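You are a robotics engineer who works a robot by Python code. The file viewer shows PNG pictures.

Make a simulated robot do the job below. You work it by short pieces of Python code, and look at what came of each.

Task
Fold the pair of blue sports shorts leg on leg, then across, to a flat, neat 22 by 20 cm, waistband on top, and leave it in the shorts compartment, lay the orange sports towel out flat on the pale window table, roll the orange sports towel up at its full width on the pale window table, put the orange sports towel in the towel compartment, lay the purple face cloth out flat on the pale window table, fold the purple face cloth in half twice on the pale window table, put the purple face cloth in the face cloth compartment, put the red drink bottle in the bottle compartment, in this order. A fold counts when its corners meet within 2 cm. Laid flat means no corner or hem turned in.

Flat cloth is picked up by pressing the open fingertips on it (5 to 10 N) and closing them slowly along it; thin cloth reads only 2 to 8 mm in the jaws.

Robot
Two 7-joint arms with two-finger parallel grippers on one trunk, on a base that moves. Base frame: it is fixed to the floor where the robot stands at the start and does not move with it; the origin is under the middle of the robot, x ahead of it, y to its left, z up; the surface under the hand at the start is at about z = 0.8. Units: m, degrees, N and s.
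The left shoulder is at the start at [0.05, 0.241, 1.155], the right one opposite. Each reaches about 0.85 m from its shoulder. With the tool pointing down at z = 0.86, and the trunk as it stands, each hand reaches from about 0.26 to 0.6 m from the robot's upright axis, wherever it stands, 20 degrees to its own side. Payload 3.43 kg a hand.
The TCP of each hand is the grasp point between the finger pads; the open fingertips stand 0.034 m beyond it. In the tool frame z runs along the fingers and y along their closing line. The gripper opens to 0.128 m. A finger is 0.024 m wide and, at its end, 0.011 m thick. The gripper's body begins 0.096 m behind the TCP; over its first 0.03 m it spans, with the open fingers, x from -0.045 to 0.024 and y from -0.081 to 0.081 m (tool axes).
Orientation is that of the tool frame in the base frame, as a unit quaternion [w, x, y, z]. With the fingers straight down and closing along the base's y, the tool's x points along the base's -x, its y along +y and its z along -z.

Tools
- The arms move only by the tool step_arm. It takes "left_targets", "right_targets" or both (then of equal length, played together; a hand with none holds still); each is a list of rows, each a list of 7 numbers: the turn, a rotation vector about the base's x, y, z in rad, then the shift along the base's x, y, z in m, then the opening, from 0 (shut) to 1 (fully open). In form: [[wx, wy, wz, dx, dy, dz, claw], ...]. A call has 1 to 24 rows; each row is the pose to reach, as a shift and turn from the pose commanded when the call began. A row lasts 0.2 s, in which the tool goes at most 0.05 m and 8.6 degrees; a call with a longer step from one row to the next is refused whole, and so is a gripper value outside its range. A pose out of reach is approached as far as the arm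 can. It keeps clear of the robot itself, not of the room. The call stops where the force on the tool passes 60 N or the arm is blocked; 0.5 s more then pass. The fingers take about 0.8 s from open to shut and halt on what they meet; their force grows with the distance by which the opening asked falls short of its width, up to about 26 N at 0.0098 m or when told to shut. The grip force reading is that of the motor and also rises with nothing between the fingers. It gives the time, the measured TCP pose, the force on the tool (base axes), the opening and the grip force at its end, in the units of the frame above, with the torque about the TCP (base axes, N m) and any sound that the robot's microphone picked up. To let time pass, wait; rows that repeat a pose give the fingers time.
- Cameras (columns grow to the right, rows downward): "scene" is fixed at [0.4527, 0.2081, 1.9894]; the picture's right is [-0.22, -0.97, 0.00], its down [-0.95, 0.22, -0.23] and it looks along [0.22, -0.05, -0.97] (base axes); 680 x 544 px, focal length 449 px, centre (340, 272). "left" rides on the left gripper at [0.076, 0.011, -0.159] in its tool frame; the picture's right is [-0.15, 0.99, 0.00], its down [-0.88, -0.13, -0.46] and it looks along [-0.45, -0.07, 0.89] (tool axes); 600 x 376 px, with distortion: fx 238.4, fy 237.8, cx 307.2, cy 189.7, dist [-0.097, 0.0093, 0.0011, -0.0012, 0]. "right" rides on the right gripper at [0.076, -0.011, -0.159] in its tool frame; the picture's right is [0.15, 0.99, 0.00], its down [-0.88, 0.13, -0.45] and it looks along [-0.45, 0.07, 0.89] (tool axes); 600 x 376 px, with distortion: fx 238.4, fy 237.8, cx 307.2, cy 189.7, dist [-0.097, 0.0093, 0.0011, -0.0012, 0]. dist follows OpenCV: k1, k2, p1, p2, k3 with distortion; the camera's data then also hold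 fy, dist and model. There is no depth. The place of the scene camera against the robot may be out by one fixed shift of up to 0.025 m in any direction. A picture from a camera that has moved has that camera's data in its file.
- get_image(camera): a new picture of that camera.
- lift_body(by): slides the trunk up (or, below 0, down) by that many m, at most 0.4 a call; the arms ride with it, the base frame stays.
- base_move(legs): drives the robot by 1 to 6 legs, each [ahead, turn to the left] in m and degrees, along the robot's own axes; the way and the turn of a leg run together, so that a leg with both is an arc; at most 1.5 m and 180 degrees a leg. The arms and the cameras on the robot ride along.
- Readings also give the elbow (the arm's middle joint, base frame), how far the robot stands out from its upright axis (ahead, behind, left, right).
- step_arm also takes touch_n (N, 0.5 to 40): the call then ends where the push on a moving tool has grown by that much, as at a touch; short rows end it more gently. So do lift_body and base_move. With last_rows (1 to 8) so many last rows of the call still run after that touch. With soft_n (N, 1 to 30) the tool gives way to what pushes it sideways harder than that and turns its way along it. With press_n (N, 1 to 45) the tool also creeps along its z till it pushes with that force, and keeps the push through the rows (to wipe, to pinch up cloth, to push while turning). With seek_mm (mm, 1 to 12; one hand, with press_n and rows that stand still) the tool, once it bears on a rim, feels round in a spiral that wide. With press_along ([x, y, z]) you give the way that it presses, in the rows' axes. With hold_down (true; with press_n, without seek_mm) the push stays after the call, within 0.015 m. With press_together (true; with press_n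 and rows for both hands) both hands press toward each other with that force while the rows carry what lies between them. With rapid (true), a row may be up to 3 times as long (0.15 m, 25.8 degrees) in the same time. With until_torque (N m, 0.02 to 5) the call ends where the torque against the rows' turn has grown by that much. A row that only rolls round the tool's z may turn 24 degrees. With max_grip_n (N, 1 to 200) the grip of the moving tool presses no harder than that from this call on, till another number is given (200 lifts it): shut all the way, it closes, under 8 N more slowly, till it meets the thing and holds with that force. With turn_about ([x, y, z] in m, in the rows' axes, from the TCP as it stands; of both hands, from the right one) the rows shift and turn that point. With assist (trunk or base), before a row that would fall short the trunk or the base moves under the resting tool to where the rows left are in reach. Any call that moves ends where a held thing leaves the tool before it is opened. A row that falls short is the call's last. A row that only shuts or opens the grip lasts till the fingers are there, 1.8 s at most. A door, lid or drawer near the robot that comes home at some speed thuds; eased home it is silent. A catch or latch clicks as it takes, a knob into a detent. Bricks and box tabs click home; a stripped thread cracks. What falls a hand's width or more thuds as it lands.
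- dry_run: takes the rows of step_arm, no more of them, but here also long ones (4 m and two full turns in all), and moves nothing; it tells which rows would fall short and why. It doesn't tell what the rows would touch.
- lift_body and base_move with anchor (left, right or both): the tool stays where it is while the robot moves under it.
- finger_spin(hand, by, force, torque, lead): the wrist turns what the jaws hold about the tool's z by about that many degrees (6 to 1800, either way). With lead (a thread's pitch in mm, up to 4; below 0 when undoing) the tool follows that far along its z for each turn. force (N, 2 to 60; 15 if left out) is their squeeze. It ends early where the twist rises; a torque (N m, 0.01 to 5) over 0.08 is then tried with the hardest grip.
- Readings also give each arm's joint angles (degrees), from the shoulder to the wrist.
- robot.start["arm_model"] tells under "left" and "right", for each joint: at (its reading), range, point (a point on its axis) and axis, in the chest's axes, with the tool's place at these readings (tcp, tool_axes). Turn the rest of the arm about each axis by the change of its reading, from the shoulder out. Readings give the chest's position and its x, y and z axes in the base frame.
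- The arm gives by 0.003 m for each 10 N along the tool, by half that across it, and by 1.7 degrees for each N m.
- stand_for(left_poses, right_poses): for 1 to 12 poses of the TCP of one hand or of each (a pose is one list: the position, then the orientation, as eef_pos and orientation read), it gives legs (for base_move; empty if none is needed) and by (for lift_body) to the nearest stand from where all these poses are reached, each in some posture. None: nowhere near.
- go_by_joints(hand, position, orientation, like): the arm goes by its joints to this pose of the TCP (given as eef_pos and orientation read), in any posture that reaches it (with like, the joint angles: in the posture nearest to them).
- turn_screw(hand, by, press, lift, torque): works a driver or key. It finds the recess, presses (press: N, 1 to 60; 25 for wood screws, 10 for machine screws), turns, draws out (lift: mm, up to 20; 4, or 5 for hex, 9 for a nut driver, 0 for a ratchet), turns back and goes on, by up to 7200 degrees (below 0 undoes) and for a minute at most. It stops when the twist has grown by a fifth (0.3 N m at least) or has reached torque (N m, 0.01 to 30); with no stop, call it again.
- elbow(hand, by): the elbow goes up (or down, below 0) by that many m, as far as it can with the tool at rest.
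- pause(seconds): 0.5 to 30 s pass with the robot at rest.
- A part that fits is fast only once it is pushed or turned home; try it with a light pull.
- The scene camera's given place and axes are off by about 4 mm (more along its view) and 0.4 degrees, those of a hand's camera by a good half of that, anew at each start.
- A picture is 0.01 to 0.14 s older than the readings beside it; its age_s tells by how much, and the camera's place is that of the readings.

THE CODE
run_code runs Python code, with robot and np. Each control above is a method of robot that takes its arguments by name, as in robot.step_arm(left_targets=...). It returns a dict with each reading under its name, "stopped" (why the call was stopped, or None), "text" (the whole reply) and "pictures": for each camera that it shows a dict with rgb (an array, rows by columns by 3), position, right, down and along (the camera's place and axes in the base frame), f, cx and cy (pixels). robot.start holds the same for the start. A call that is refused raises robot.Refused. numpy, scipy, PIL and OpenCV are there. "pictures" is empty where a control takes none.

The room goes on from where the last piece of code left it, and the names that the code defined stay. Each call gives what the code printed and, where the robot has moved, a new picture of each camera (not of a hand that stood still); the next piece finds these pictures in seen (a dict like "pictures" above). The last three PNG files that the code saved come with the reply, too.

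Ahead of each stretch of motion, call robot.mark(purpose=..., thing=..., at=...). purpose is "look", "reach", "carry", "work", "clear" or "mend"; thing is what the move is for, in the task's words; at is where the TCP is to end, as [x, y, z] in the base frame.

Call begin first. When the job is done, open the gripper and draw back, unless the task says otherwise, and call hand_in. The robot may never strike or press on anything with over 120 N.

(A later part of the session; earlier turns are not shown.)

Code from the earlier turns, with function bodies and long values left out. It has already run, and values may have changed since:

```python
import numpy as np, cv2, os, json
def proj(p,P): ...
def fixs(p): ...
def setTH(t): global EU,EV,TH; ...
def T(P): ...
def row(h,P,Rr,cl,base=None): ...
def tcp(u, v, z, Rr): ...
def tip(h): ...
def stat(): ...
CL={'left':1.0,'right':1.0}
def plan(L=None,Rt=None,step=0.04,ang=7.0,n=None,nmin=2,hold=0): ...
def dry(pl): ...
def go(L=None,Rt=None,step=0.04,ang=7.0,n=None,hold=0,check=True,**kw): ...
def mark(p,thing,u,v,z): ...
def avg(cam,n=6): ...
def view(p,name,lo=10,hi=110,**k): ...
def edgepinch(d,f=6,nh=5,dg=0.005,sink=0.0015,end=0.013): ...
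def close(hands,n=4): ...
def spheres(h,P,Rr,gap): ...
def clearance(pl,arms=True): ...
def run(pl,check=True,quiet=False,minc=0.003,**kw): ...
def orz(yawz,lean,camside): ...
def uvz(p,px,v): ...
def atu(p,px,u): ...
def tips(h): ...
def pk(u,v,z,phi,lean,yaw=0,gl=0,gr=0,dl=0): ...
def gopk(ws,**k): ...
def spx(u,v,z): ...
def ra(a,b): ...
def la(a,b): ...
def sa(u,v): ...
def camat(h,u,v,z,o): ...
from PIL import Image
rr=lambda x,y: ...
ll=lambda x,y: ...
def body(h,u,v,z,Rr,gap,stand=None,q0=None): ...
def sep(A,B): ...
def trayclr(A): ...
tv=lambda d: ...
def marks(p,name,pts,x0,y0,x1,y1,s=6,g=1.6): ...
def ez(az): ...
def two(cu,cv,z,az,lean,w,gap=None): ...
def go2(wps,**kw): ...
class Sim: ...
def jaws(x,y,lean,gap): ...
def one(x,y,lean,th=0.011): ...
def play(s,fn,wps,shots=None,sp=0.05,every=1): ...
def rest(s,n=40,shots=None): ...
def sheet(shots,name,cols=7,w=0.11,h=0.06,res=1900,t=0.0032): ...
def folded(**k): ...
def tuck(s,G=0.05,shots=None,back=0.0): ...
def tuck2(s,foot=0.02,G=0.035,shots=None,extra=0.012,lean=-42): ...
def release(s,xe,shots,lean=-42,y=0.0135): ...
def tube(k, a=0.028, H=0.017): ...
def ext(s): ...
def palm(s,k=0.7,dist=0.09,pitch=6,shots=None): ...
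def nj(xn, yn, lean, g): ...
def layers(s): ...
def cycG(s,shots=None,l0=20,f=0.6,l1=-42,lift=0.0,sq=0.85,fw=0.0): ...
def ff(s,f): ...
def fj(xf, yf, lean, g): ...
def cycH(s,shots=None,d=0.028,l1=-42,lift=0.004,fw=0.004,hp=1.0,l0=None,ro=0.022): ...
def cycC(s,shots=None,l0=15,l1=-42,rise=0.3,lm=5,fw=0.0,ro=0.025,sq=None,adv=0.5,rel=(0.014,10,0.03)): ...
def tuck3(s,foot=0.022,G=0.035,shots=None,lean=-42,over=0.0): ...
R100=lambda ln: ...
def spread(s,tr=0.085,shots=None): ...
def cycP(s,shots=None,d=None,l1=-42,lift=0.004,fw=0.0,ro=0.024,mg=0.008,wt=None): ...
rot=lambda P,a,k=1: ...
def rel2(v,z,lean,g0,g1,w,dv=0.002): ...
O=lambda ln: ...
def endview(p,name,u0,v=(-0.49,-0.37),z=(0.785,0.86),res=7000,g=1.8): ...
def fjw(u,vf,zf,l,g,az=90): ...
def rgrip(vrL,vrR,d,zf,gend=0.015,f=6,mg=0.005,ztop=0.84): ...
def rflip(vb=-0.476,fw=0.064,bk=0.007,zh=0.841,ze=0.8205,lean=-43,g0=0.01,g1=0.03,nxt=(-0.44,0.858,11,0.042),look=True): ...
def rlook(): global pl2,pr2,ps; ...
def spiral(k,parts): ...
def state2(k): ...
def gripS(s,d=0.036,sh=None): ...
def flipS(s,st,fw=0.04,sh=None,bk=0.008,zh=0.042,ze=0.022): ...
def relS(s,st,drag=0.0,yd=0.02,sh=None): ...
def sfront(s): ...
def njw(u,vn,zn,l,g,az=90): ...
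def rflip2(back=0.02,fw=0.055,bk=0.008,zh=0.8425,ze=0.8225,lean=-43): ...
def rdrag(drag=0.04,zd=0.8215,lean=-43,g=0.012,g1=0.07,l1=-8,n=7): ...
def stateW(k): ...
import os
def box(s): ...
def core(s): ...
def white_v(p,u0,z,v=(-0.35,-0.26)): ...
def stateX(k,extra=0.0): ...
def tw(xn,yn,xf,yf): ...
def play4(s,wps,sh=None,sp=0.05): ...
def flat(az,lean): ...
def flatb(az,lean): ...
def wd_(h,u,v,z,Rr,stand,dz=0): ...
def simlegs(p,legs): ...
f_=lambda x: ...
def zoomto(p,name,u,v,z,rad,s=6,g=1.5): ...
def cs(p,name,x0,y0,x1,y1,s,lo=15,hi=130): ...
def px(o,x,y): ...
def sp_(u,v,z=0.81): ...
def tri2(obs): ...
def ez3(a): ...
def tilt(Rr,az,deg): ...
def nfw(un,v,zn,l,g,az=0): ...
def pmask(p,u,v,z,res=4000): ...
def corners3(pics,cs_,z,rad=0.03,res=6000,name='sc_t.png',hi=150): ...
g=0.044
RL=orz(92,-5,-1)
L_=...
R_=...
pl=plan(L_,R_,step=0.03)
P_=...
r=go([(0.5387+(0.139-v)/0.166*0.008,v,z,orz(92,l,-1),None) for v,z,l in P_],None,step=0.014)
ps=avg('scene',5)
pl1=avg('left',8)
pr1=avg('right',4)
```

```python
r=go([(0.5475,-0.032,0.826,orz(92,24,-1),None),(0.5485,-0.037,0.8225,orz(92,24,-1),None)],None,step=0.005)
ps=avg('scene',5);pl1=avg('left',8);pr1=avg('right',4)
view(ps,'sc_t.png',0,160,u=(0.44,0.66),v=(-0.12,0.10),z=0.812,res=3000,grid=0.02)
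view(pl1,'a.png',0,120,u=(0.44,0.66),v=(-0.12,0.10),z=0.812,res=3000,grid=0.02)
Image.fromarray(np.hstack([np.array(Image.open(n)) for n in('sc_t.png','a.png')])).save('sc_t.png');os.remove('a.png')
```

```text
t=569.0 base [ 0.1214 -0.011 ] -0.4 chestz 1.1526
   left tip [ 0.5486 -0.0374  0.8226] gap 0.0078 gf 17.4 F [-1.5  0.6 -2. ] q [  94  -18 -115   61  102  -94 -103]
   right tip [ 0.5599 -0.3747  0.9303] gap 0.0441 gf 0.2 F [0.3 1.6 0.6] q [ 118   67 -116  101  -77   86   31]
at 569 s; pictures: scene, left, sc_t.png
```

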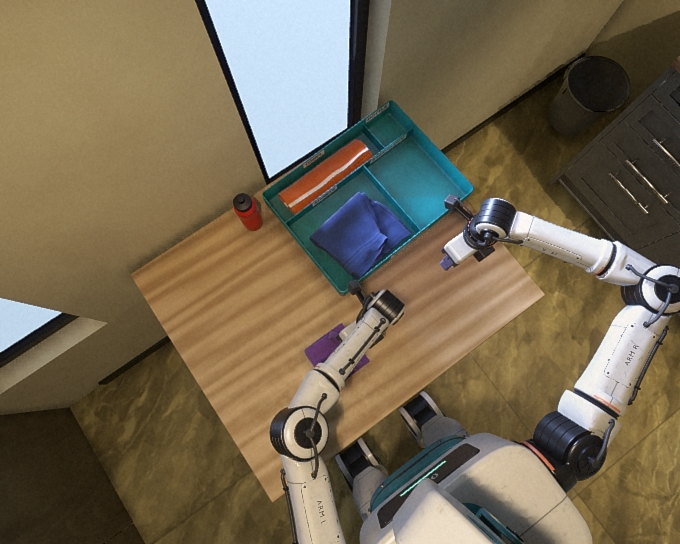

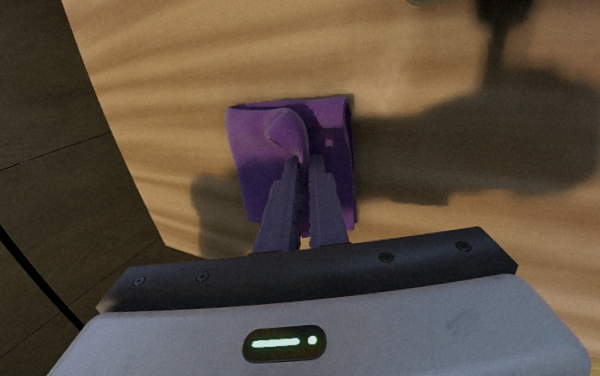

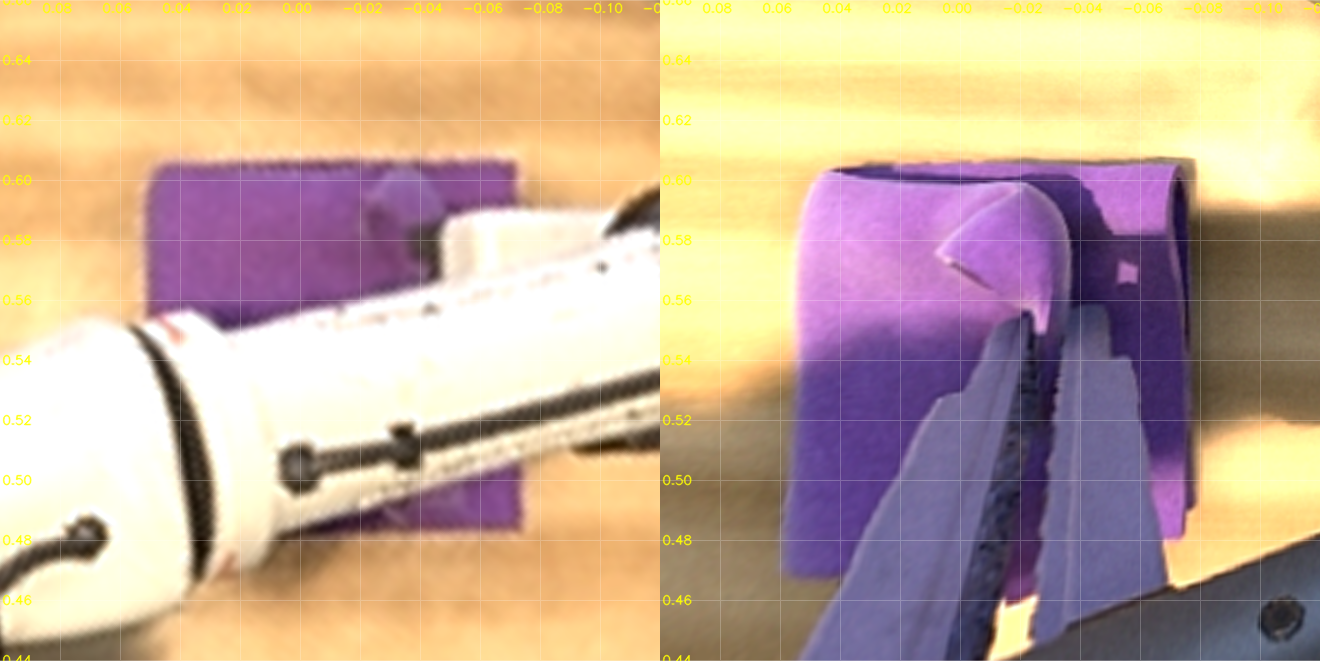

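```python
def nfa(p0,az,s,zn,l,g,cam):
    """pose by the near finger's inner tip corner, s along azimuth az from p0"""
    e=ez(az);d=s+g/2*np.cos(np.radians(l));return (p0[0]+e[0]*d,p0[1]+e[1]*d,zn+g/2*np.sin(np.radians(l)),orz(az,l,cam),g)
t_=tip('left');p0=(t_[0],t_[1]-0.0036)
S=[(0,0.821,24,0.008,0.018),(0,0.821,23.5,0.016,0.03),(-0.001,0.821,22,0.027,0.03),(-0.009,0.8215,18.5,0.03,0.03),(-0.02,0.822,14,0.03,0.03),(-0.032,0.823,9,0.03,0.03),(-0.044,0.824,5,0.03,0.03),(-0.056,0.826,2,0.03,0.03),(-0.066,0.832,0,0.03,0.03),(-0.069,0.85,-1,0.03,0.03),(-0.06,0.872,-1,0.03,0.03),(-0.035,0.892,-1,0.03,0.03),(0.0,0.905,0,0.03,0.03),(0.04,0.912,0,0.03,0.03),(0.08,0.918,0,0.03,0.03),(0.12,0.923,0,0.03,0.03),(0.16,0.928,0,0.03,0.03),(0.2,0.932,0,0.03,0.03),(0.24,0.935,0,0.03,0.03),(0.27,0.937,0,0.03,0.03)]
pl={'left':[(lambda x:(tcp(*x[:4]),x[3],s_[4]/0.128))(nfa(p0,92,s_[0],s_[1],s_[2],s_[3],-1)) for s_ in S]}
mark('clear','purple face cloth',0.54,0.245,0.97)
print(dry(pl));r=run(pl)
ps=avg('scene',8);pl1=avg('left',10);pr1=avg('right',6)
view(ps,'sc_t.png',0,160,u=(0.44,0.66),v=(-0.12,0.10),z=0.815,res=3500,grid=0.02)
cs(pr1,'r.png',0,50,140,180,8,3,110)
print(zoomto(pl1,'l.png',0.545,-0.01,0.815,60,8))
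```

```text
every row is in reach
t=573.5 base [ 0.1214 -0.011 ] -0.4 chestz 1.1522
   left tip [0.5386 0.2446 0.9372] gap 0.0297 gf 0.1 F [ 1.4 -0.7 -1.4] q [ 113   56 -108  112  103  -86 -125]
   right tip [ 0.5598 -0.3748  0.9301] gap 0.0441 gf 0.1 F [0.9 1.  1. ] q [ 118   67 -116  101  -77   86   31]
(429, 51, 8)
at 573 s; pictures: scene, left, sc_t.png, r.png, l.png
```

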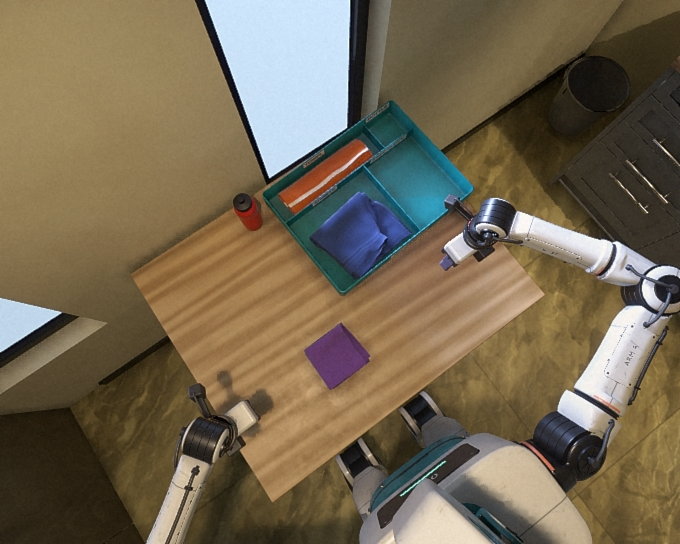

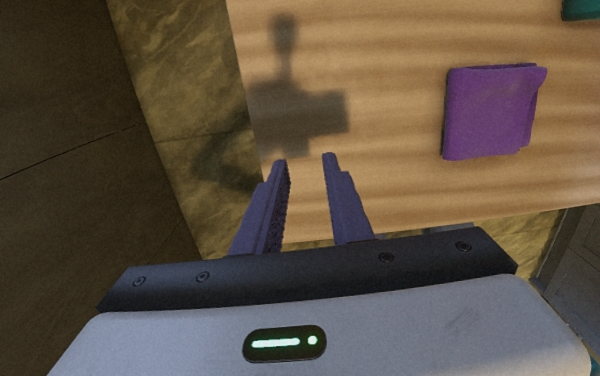

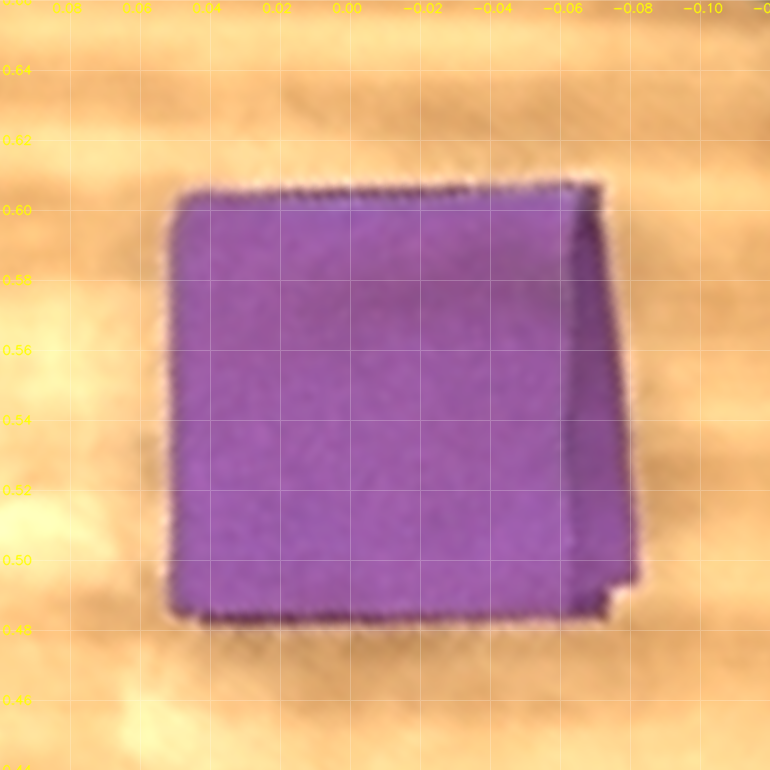

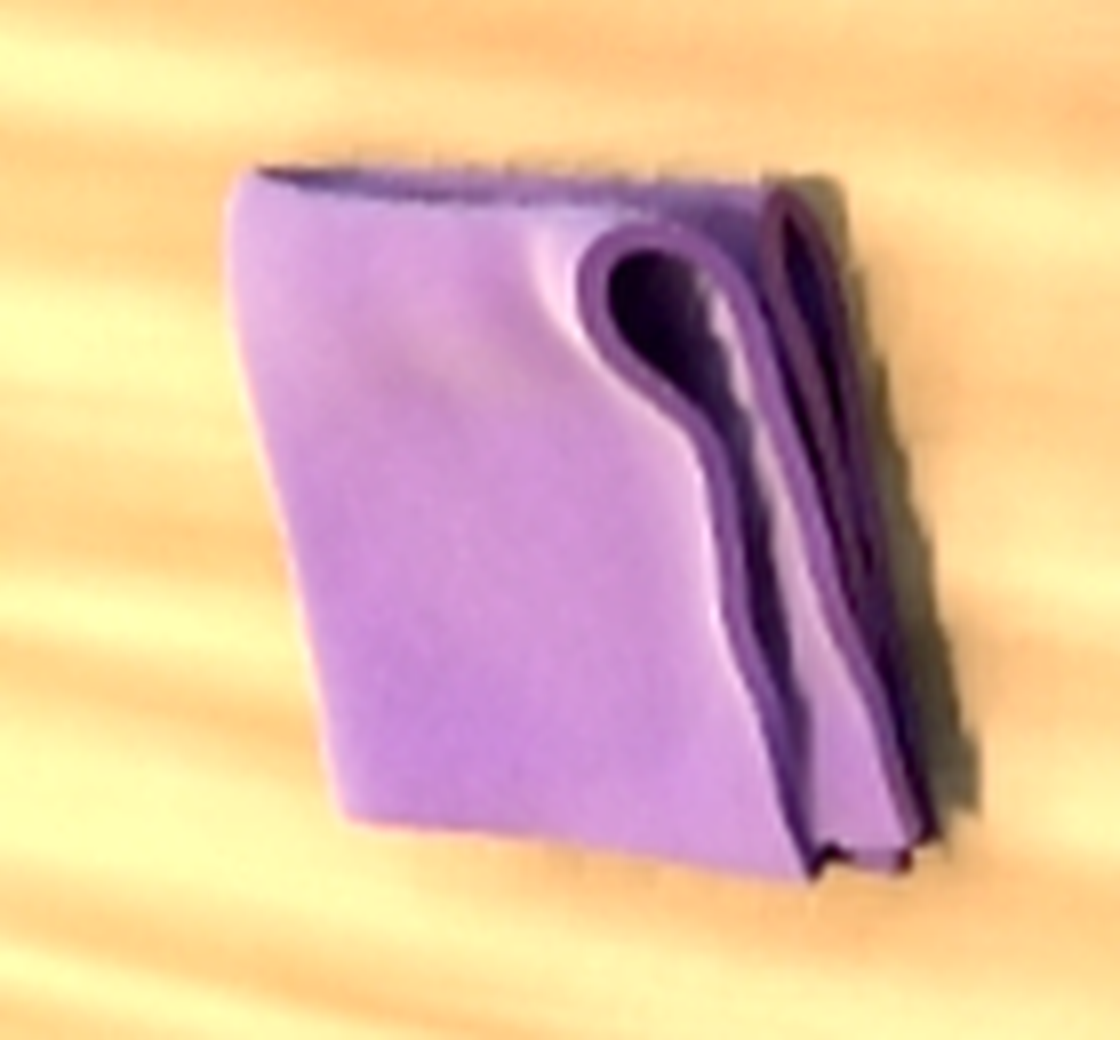

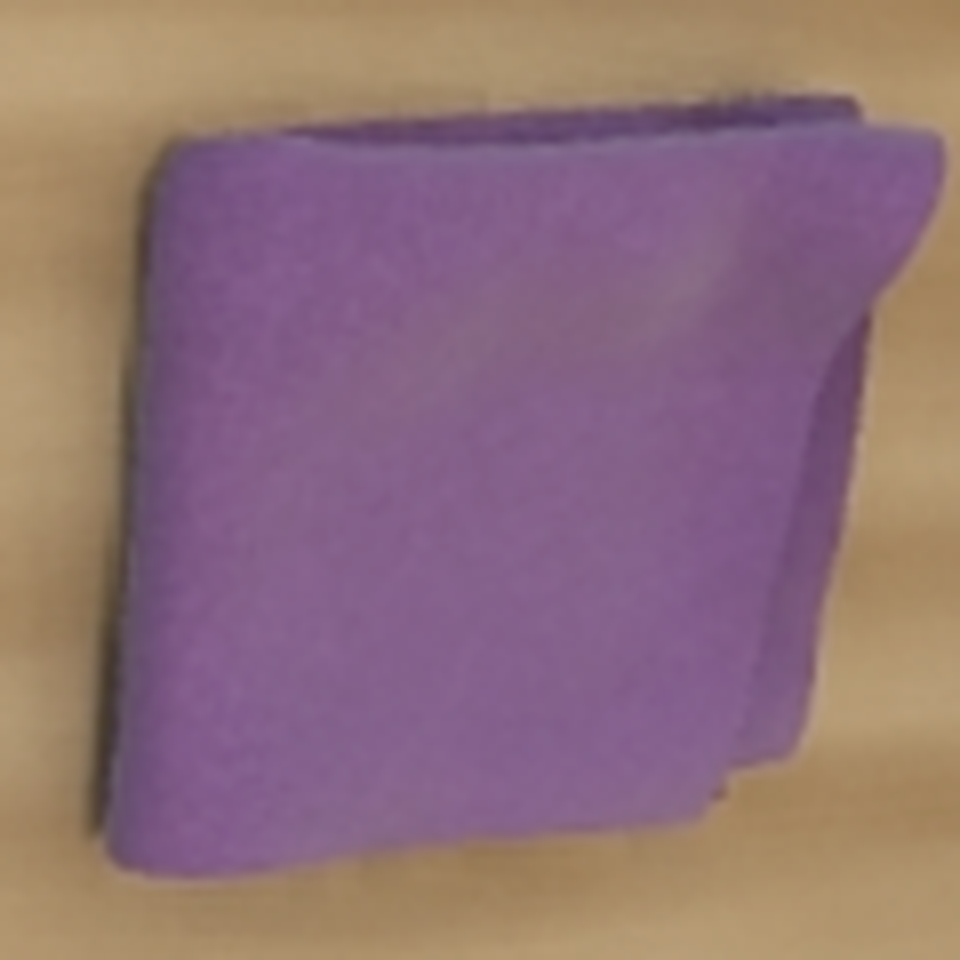

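```python
ps=avg('scene',30);pl1=avg('left',30);pr1=avg('right',20)
view(ps,'a.png',20,130,u=(0.465,0.525),v=(-0.10,-0.04),z=0.812,res=10000,grid=0.01)
view(pl1,'b.png',5,90,u=(0.465,0.525),v=(-0.10,-0.04),z=0.812,res=10000,grid=0.01)
view(pr1,'c.png',3,110,u=(0.465,0.525),v=(-0.10,-0.04),z=0.812,res=10000,grid=0.01)
ims=[np.array(Image.open(n)) for n in('a.png','b.png','c.png')];[os.remove(n) for n in('a.png','b.png','c.png')]
Image.fromarray(np.hstack(ims)).resize((1500,500),Image.LANCZOS).save('sc_t.png')
oR=(0,50,8);oL=(429,51,8)
for k_,o in {'L4':[(pr1,px(oR,808,882)),(pl1,px(oL,705,818))],'L3':[(pr1,px(oR,915,838)),(pl1,px(oL,797,755))],'L2':[(pr1,px(oR,905,866)),(pl1,px(oL,727,795))]}.items(): print(k_,*tri2(o))
print(T(pl1['position']),T(pr1['position']))
cs(pr1,'r.png',75,115,130,170,18,3,110)
```

```text
L4 [ 0.4814 -0.063   0.8215] [0.0004, 0.0004]
L3 [ 0.4909 -0.0845  0.8167] [0.0002, 0.0002]
L2 [ 0.4821 -0.076   0.8116] [0.0003, 0.0003]
[0.6168 0.2365 1.13  ] [ 0.6353 -0.3734  1.1236]
at 573 s; pictures: sc_t.png, r.png
```

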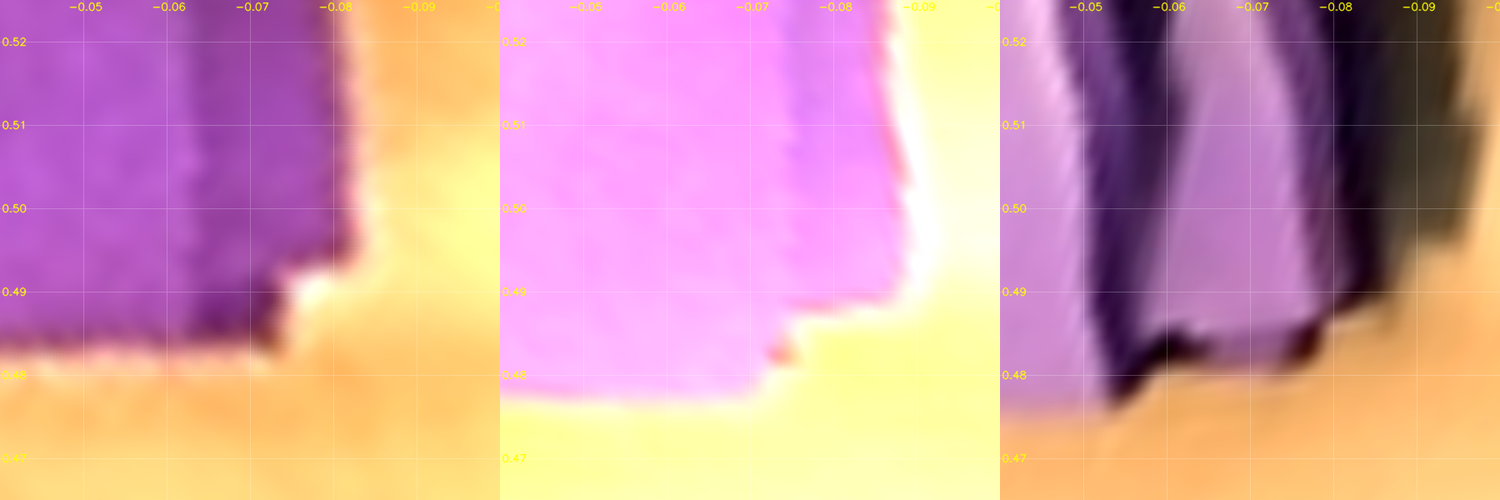

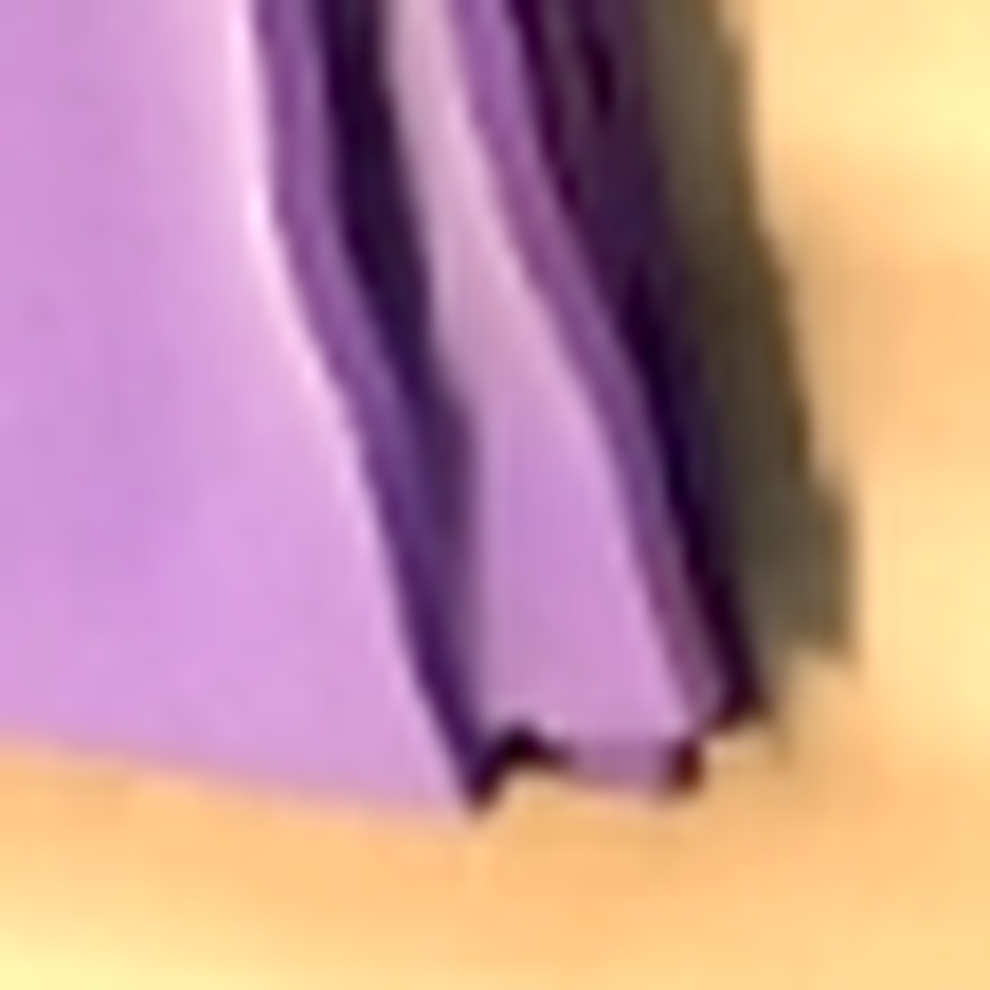

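```python
def sideview(p,name,vf,u=(0.47,0.62),z=(0.79,0.86),res=8000,lo=3,hi=110):
    us=np.arange(u[0],u[1],1/res);zs=np.arange(z[1],z[0],-1/res);ZZ,UU=np.meshgrid(zs,us,indexing='ij')
    P=UU[...,None]*EU+vf(UU)[...,None]*EV+ZZ[...,None]*np.array([0,0,1.]);m=proj(fixs(p),P).astype(np.float32)
    im=cv2.remap(np.ascontiguousarray(p['rgb']),m[...,0],m[...,1],cv2.INTER_CUBIC).astype(float);im=(np.clip((im-lo)/(hi-lo),0,1)**0.7*255).astype(np.uint8)
    for a in np.arange(np.ceil(u[0]*100),u[1]*100,1)/100: cv2.putText(im,'%.2f'%a,(int((a-u[0])*res)-14,12),0,0.4,(0,0,0),1)
    for a in np.arange(0.8,z[1],0.01):
        y=int((z[1]-a)*res);cv2.putText(im,'%.2f'%a,(2,y+4),0,0.4,(0,0,0),1)
        for x in range(60,im.shape[1],80): cv2.line(im,(x,y),(x+8,y),(0,255,0))
    if name: Image.fromarray(im).save(name)
    return im
a=sideview(pr1,None,lambda U:-0.0845+(U-0.491)*0.105)
b=sideview(pr1,None,lambda U:-0.0765+(U-0.485)*0.02)
Image.fromarray(np.vstack([a,b])).save('r.png')
```

```text
at 573 s; pictures: r.png
```

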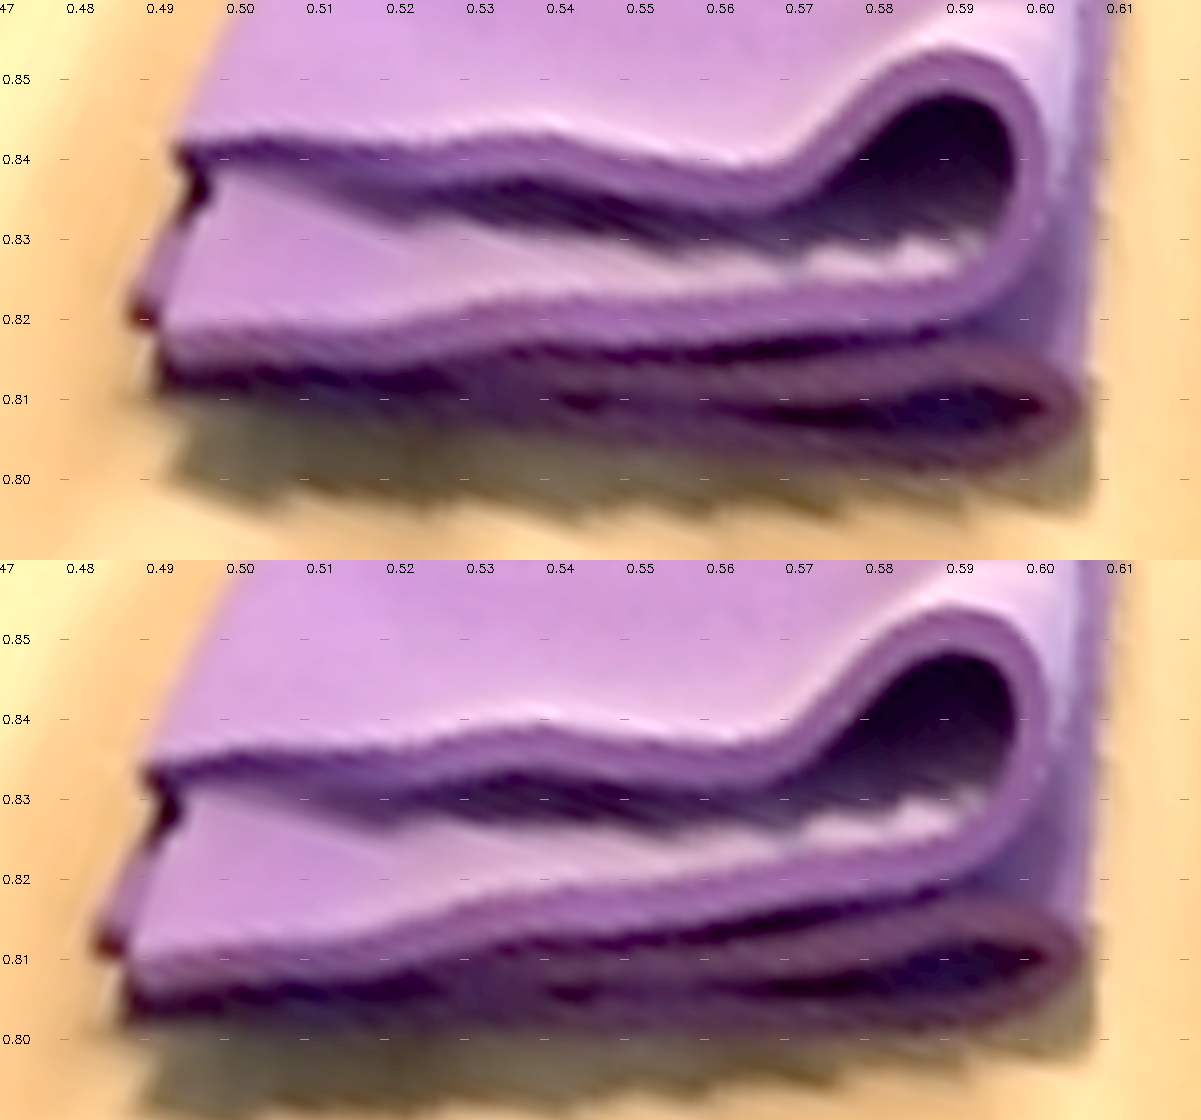

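```python
ug=0.541;vi=-0.040;g0=0.045
def ifw(u,vi,zi,l,g):   # by the +v finger's inner tip corner
    return (u,vi-g/2*np.cos(np.radians(l)),zi-g/2*np.sin(np.radians(l)),orz(92,l,-1),g)
print(dry(plan([(0.538,0.06,0.905,orz(92,-80,-1),0.01)],None)))
mark('mend','purple face cloth',ug,-0.045,0.85)
r=go([(0.54,0.06,0.905,orz(92,-1,-1),g0),ifw(ug,vi+0.008,0.866,-2,g0),ifw(ug,vi,0.84,-2,g0),ifw(ug,vi,0.8145,-1.5,g0)],None,step=0.025)
pl1=avg('left',4);pr1=avg('right',4)
a=sideview(pr1,'r.png',lambda U:-0.0845+(U-0.491)*0.105);cs(pl1,'l.png',220,80,400,250,6,3,100)
```

```text
every row is in reach
t=577.0 base [ 0.1214 -0.011 ] -0.4 chestz 1.1532
   left tip [ 0.5409 -0.0629  0.8155] gap 0.0447 gf 0.0 F [0.5 0.7 0.8] q [  95    2 -108   86   96  -71  -96]
   right tip [ 0.5597 -0.3745  0.9306] gap 0.0441 gf 0.0 F [0.8 0.5 1.9] q [ 118   67 -116  101  -77   86   31]
at 577 s; pictures: scene, left, r.png, l.png
```

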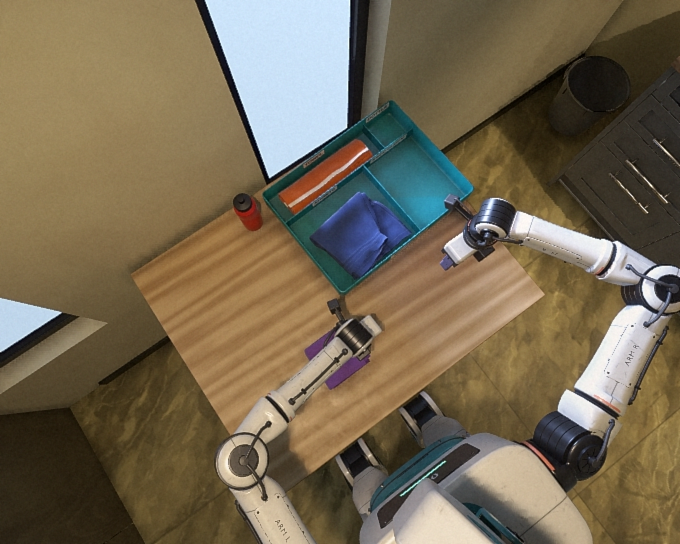

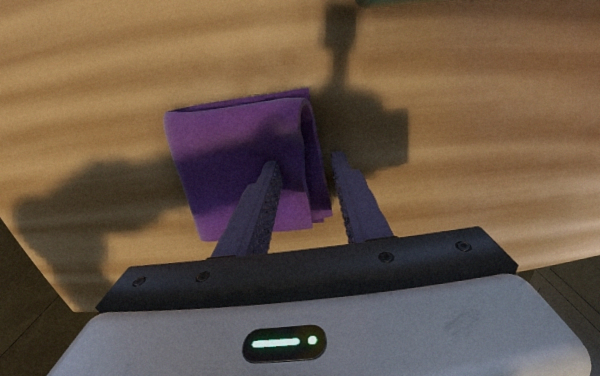

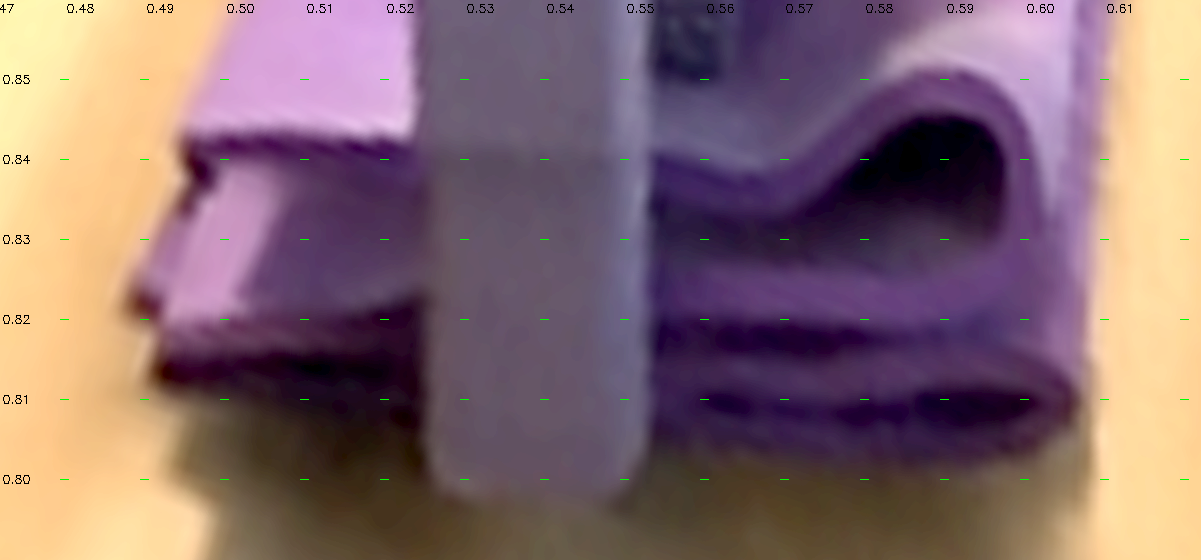

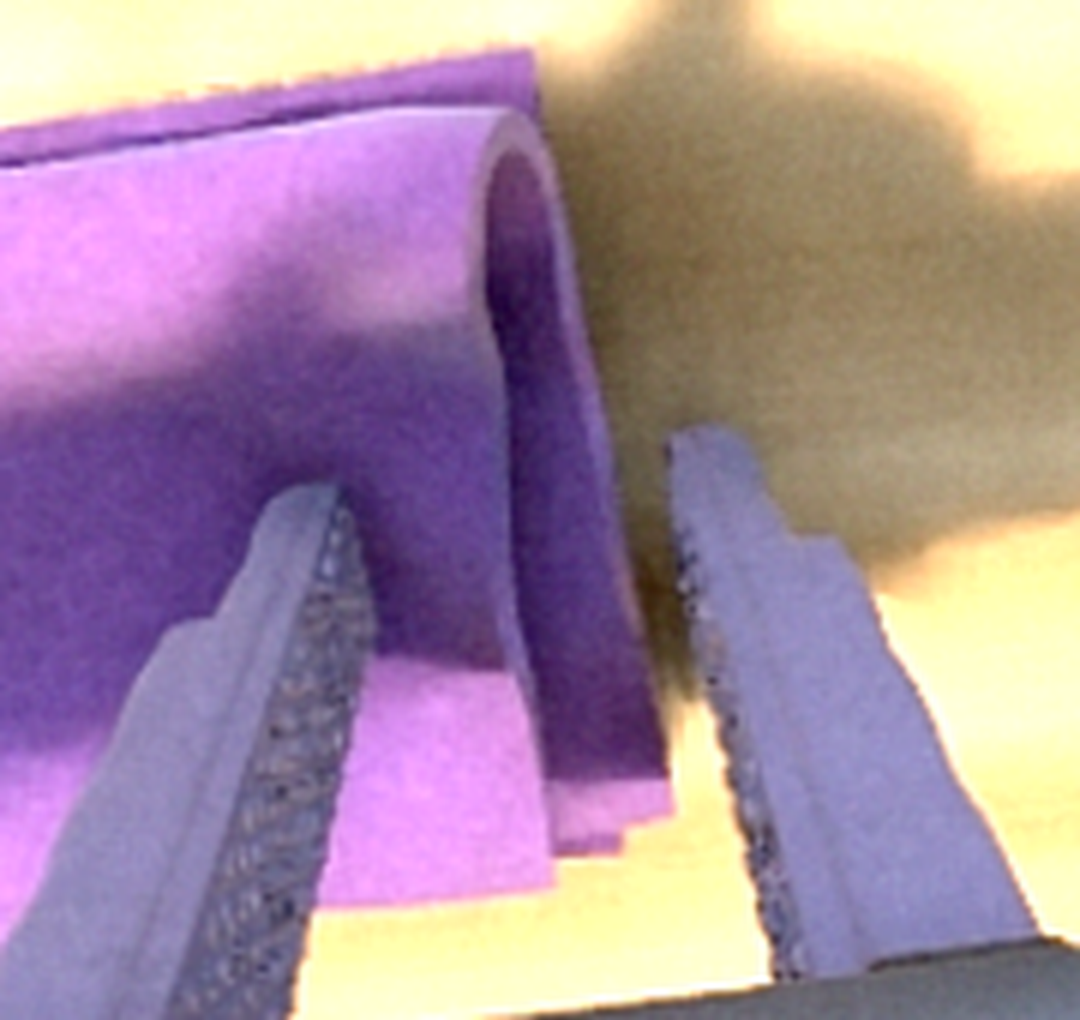

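```python
stat()
ps=avg('scene',8);pl_=avg('left',6);pr=avg('right',6)
Image.fromarray(ps['rgb']).resize((1360,1088),Image.LANCZOS).save('a.png')
cs(pl_,'b.png',100,40,500,376,3,5,200)
o=zoomto(pr,'c.png',0.545,-0.05,0.815,70,8)
print(o)
```

```text
t=577.0 base [ 0.1214 -0.011 ] -0.4 chestz 1.1532
   left tip [ 0.5409 -0.0629  0.8155] gap 0.0447 gf 0.0 F [0.5 0.7 0.8] q [  95    2 -108   86   96  -71  -96]
   right tip [ 0.5597 -0.3745  0.9306] gap 0.0441 gf 0.0 F [0.8 0.5 1.9] q [ 118   67 -116  101  -77   86   31]
(18, 45, 8)
at 577 s; pictures: a.png, b.png, c.png
```

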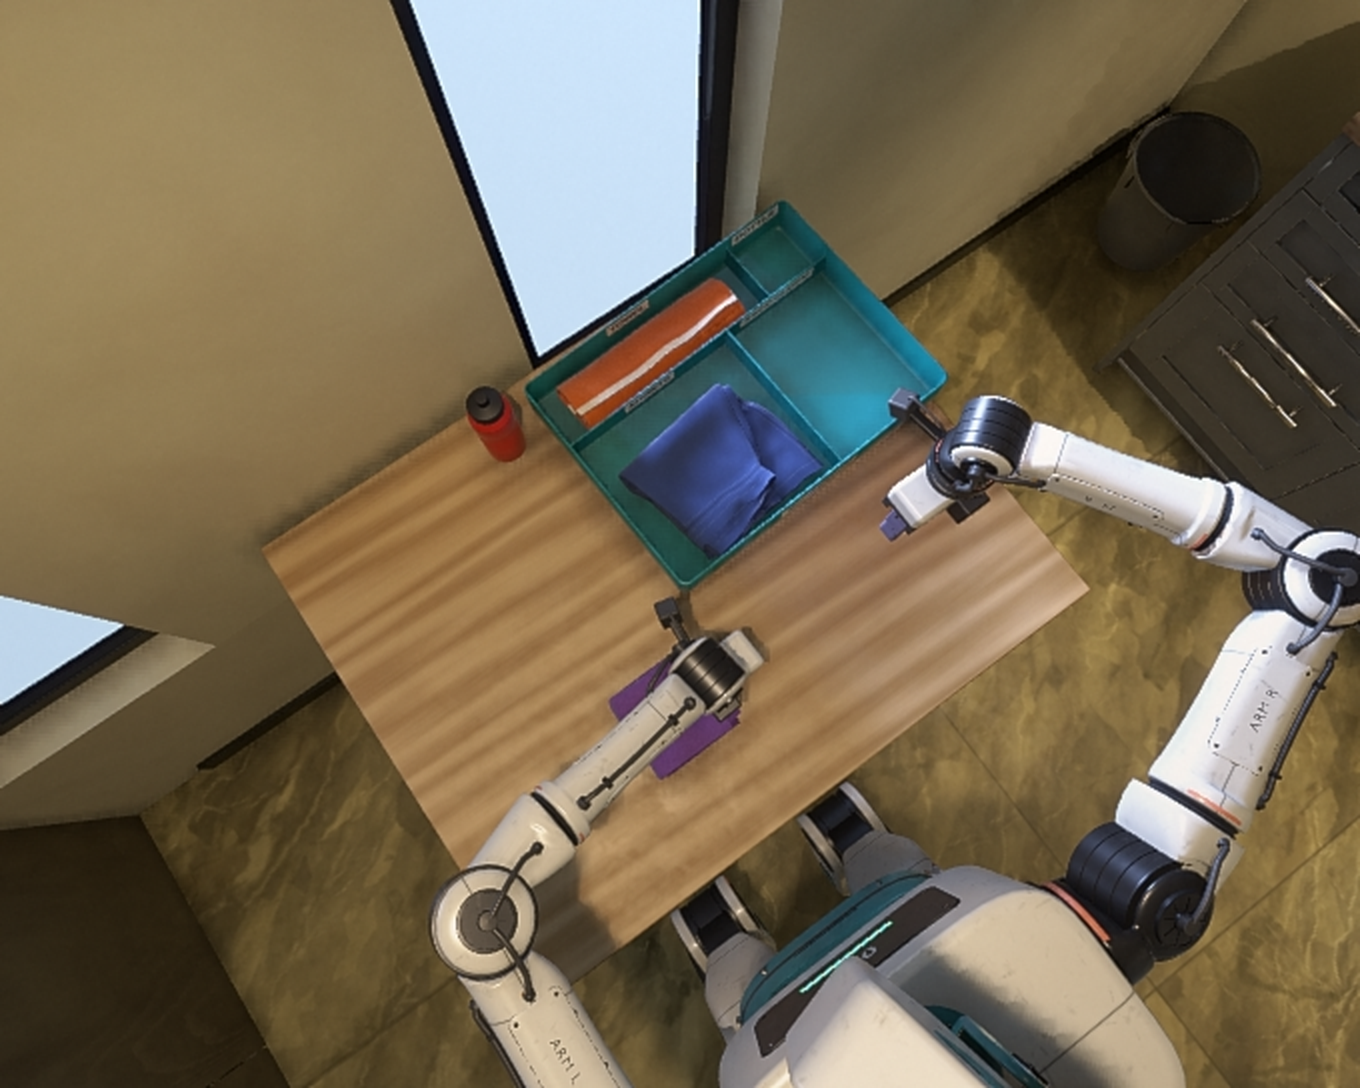

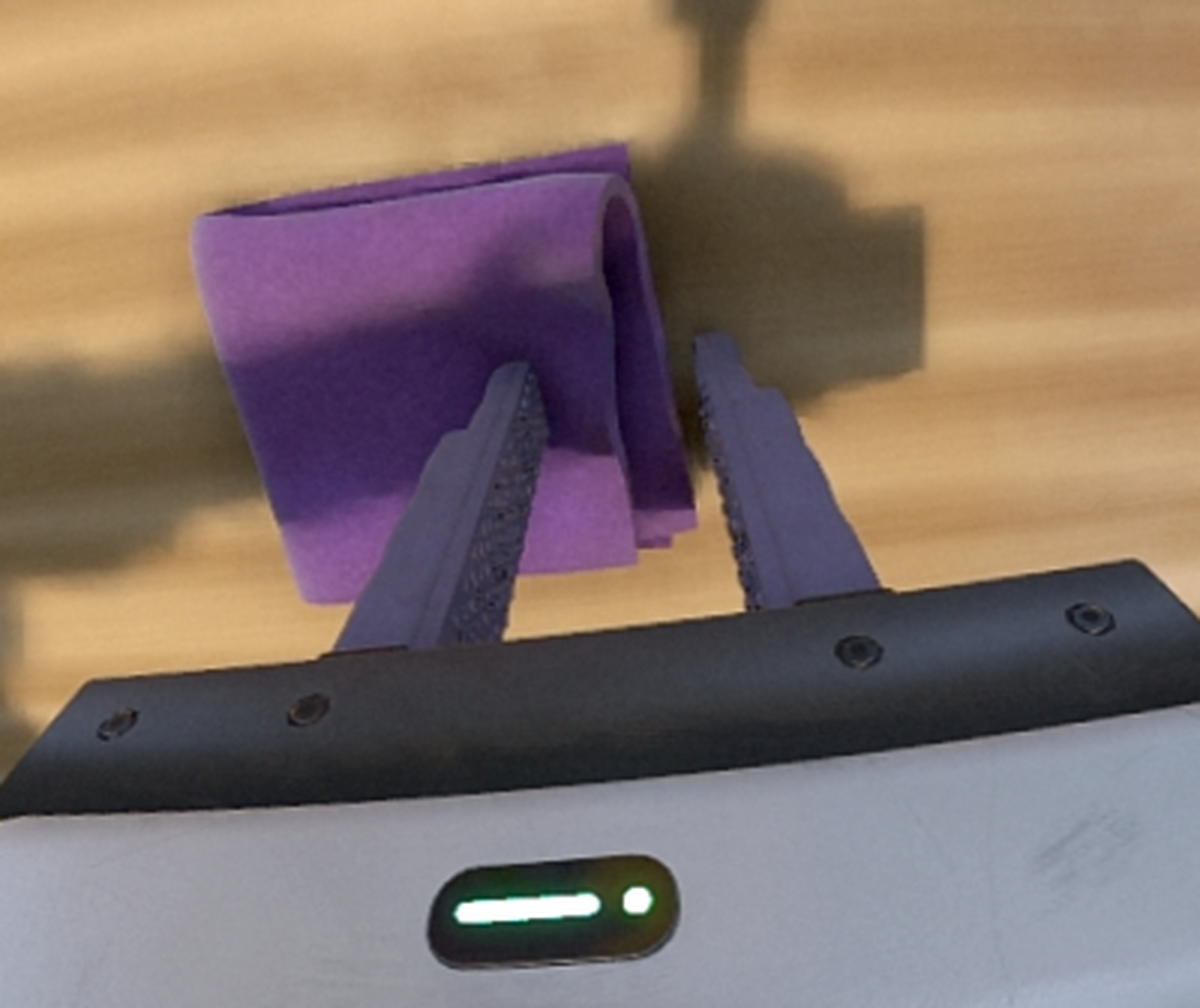

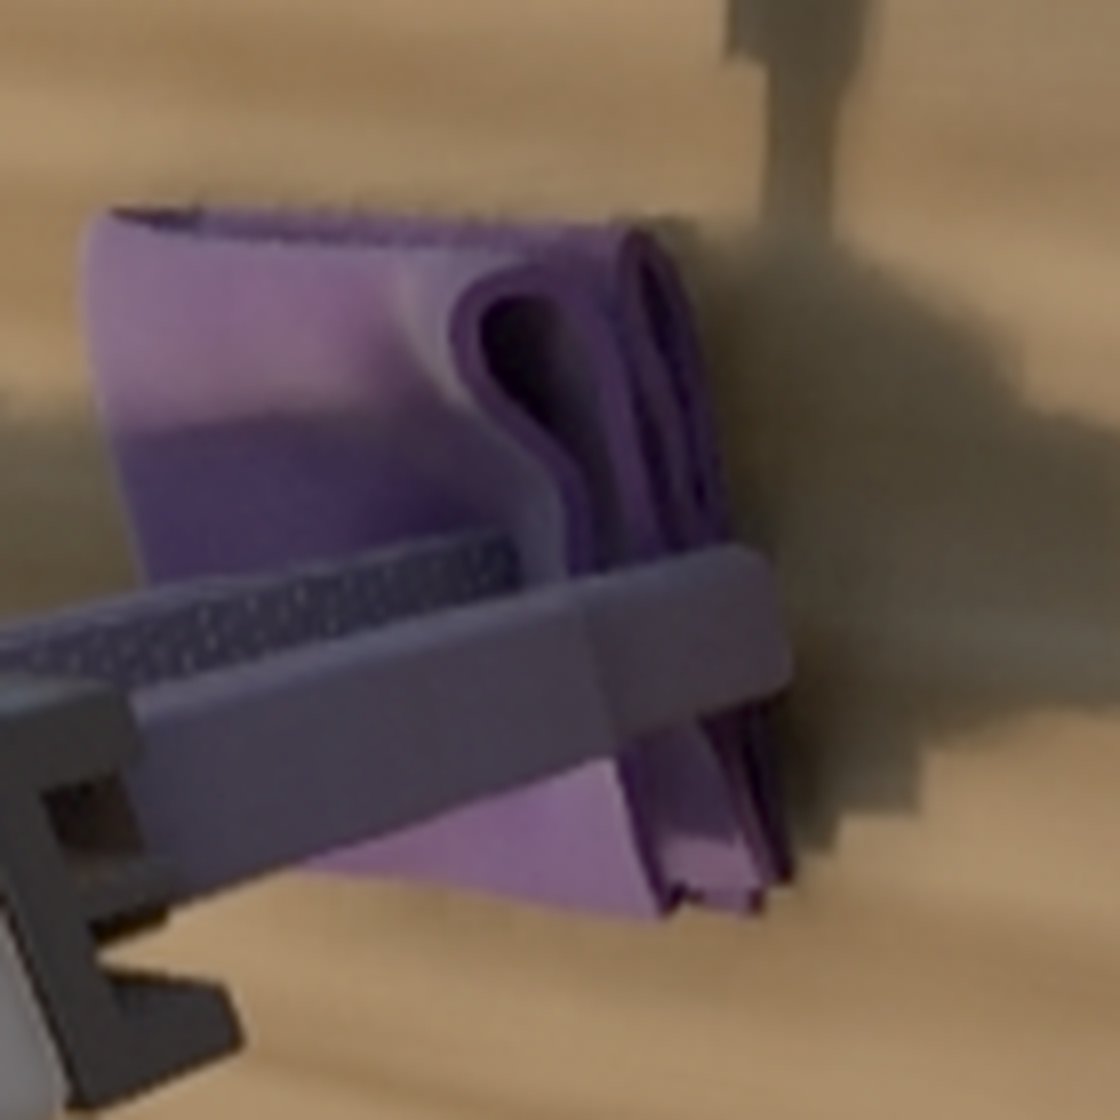

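```python
print(ug,vi,CL)
def rows_from(h,wps):
    return {h:[(tcp(u,v,z,Rr),Rr,float(g/0.128)) for (u,v,z,Rr,g) in wps]}
wps=[ifw(ug,vi,0.8145,-1.5,g) for g in (0.040,0.035,0.030)]
r=run(rows_from('left',wps+[wps[-1]]))
pl_=avg('left',6);pr=avg('right',6)
cs(pl_,'b.png',130,60,390,270,5,5,200)
o=zoomto(pr,'c.png',0.545,-0.05,0.815,70,8)
```

```text
0.541 -0.04 {'left': 0.3515625, 'right': 0.34375}
t=577.8 base [ 0.1214 -0.011 ] -0.4 chestz 1.1531
   left tip [ 0.5413 -0.0558  0.8147] gap 0.0294 gf 0.0 F [ 0.7 -1.2  2.3] q [  95    4 -108   87   96  -71  -96]
   right tip [ 0.5597 -0.3747  0.9304] gap 0.0441 gf 0.1 F [0.8 0.6 1.9] q [ 118   67 -116  101  -77   86   31]
at 578 s; pictures: scene, left, b.png, c.png
```

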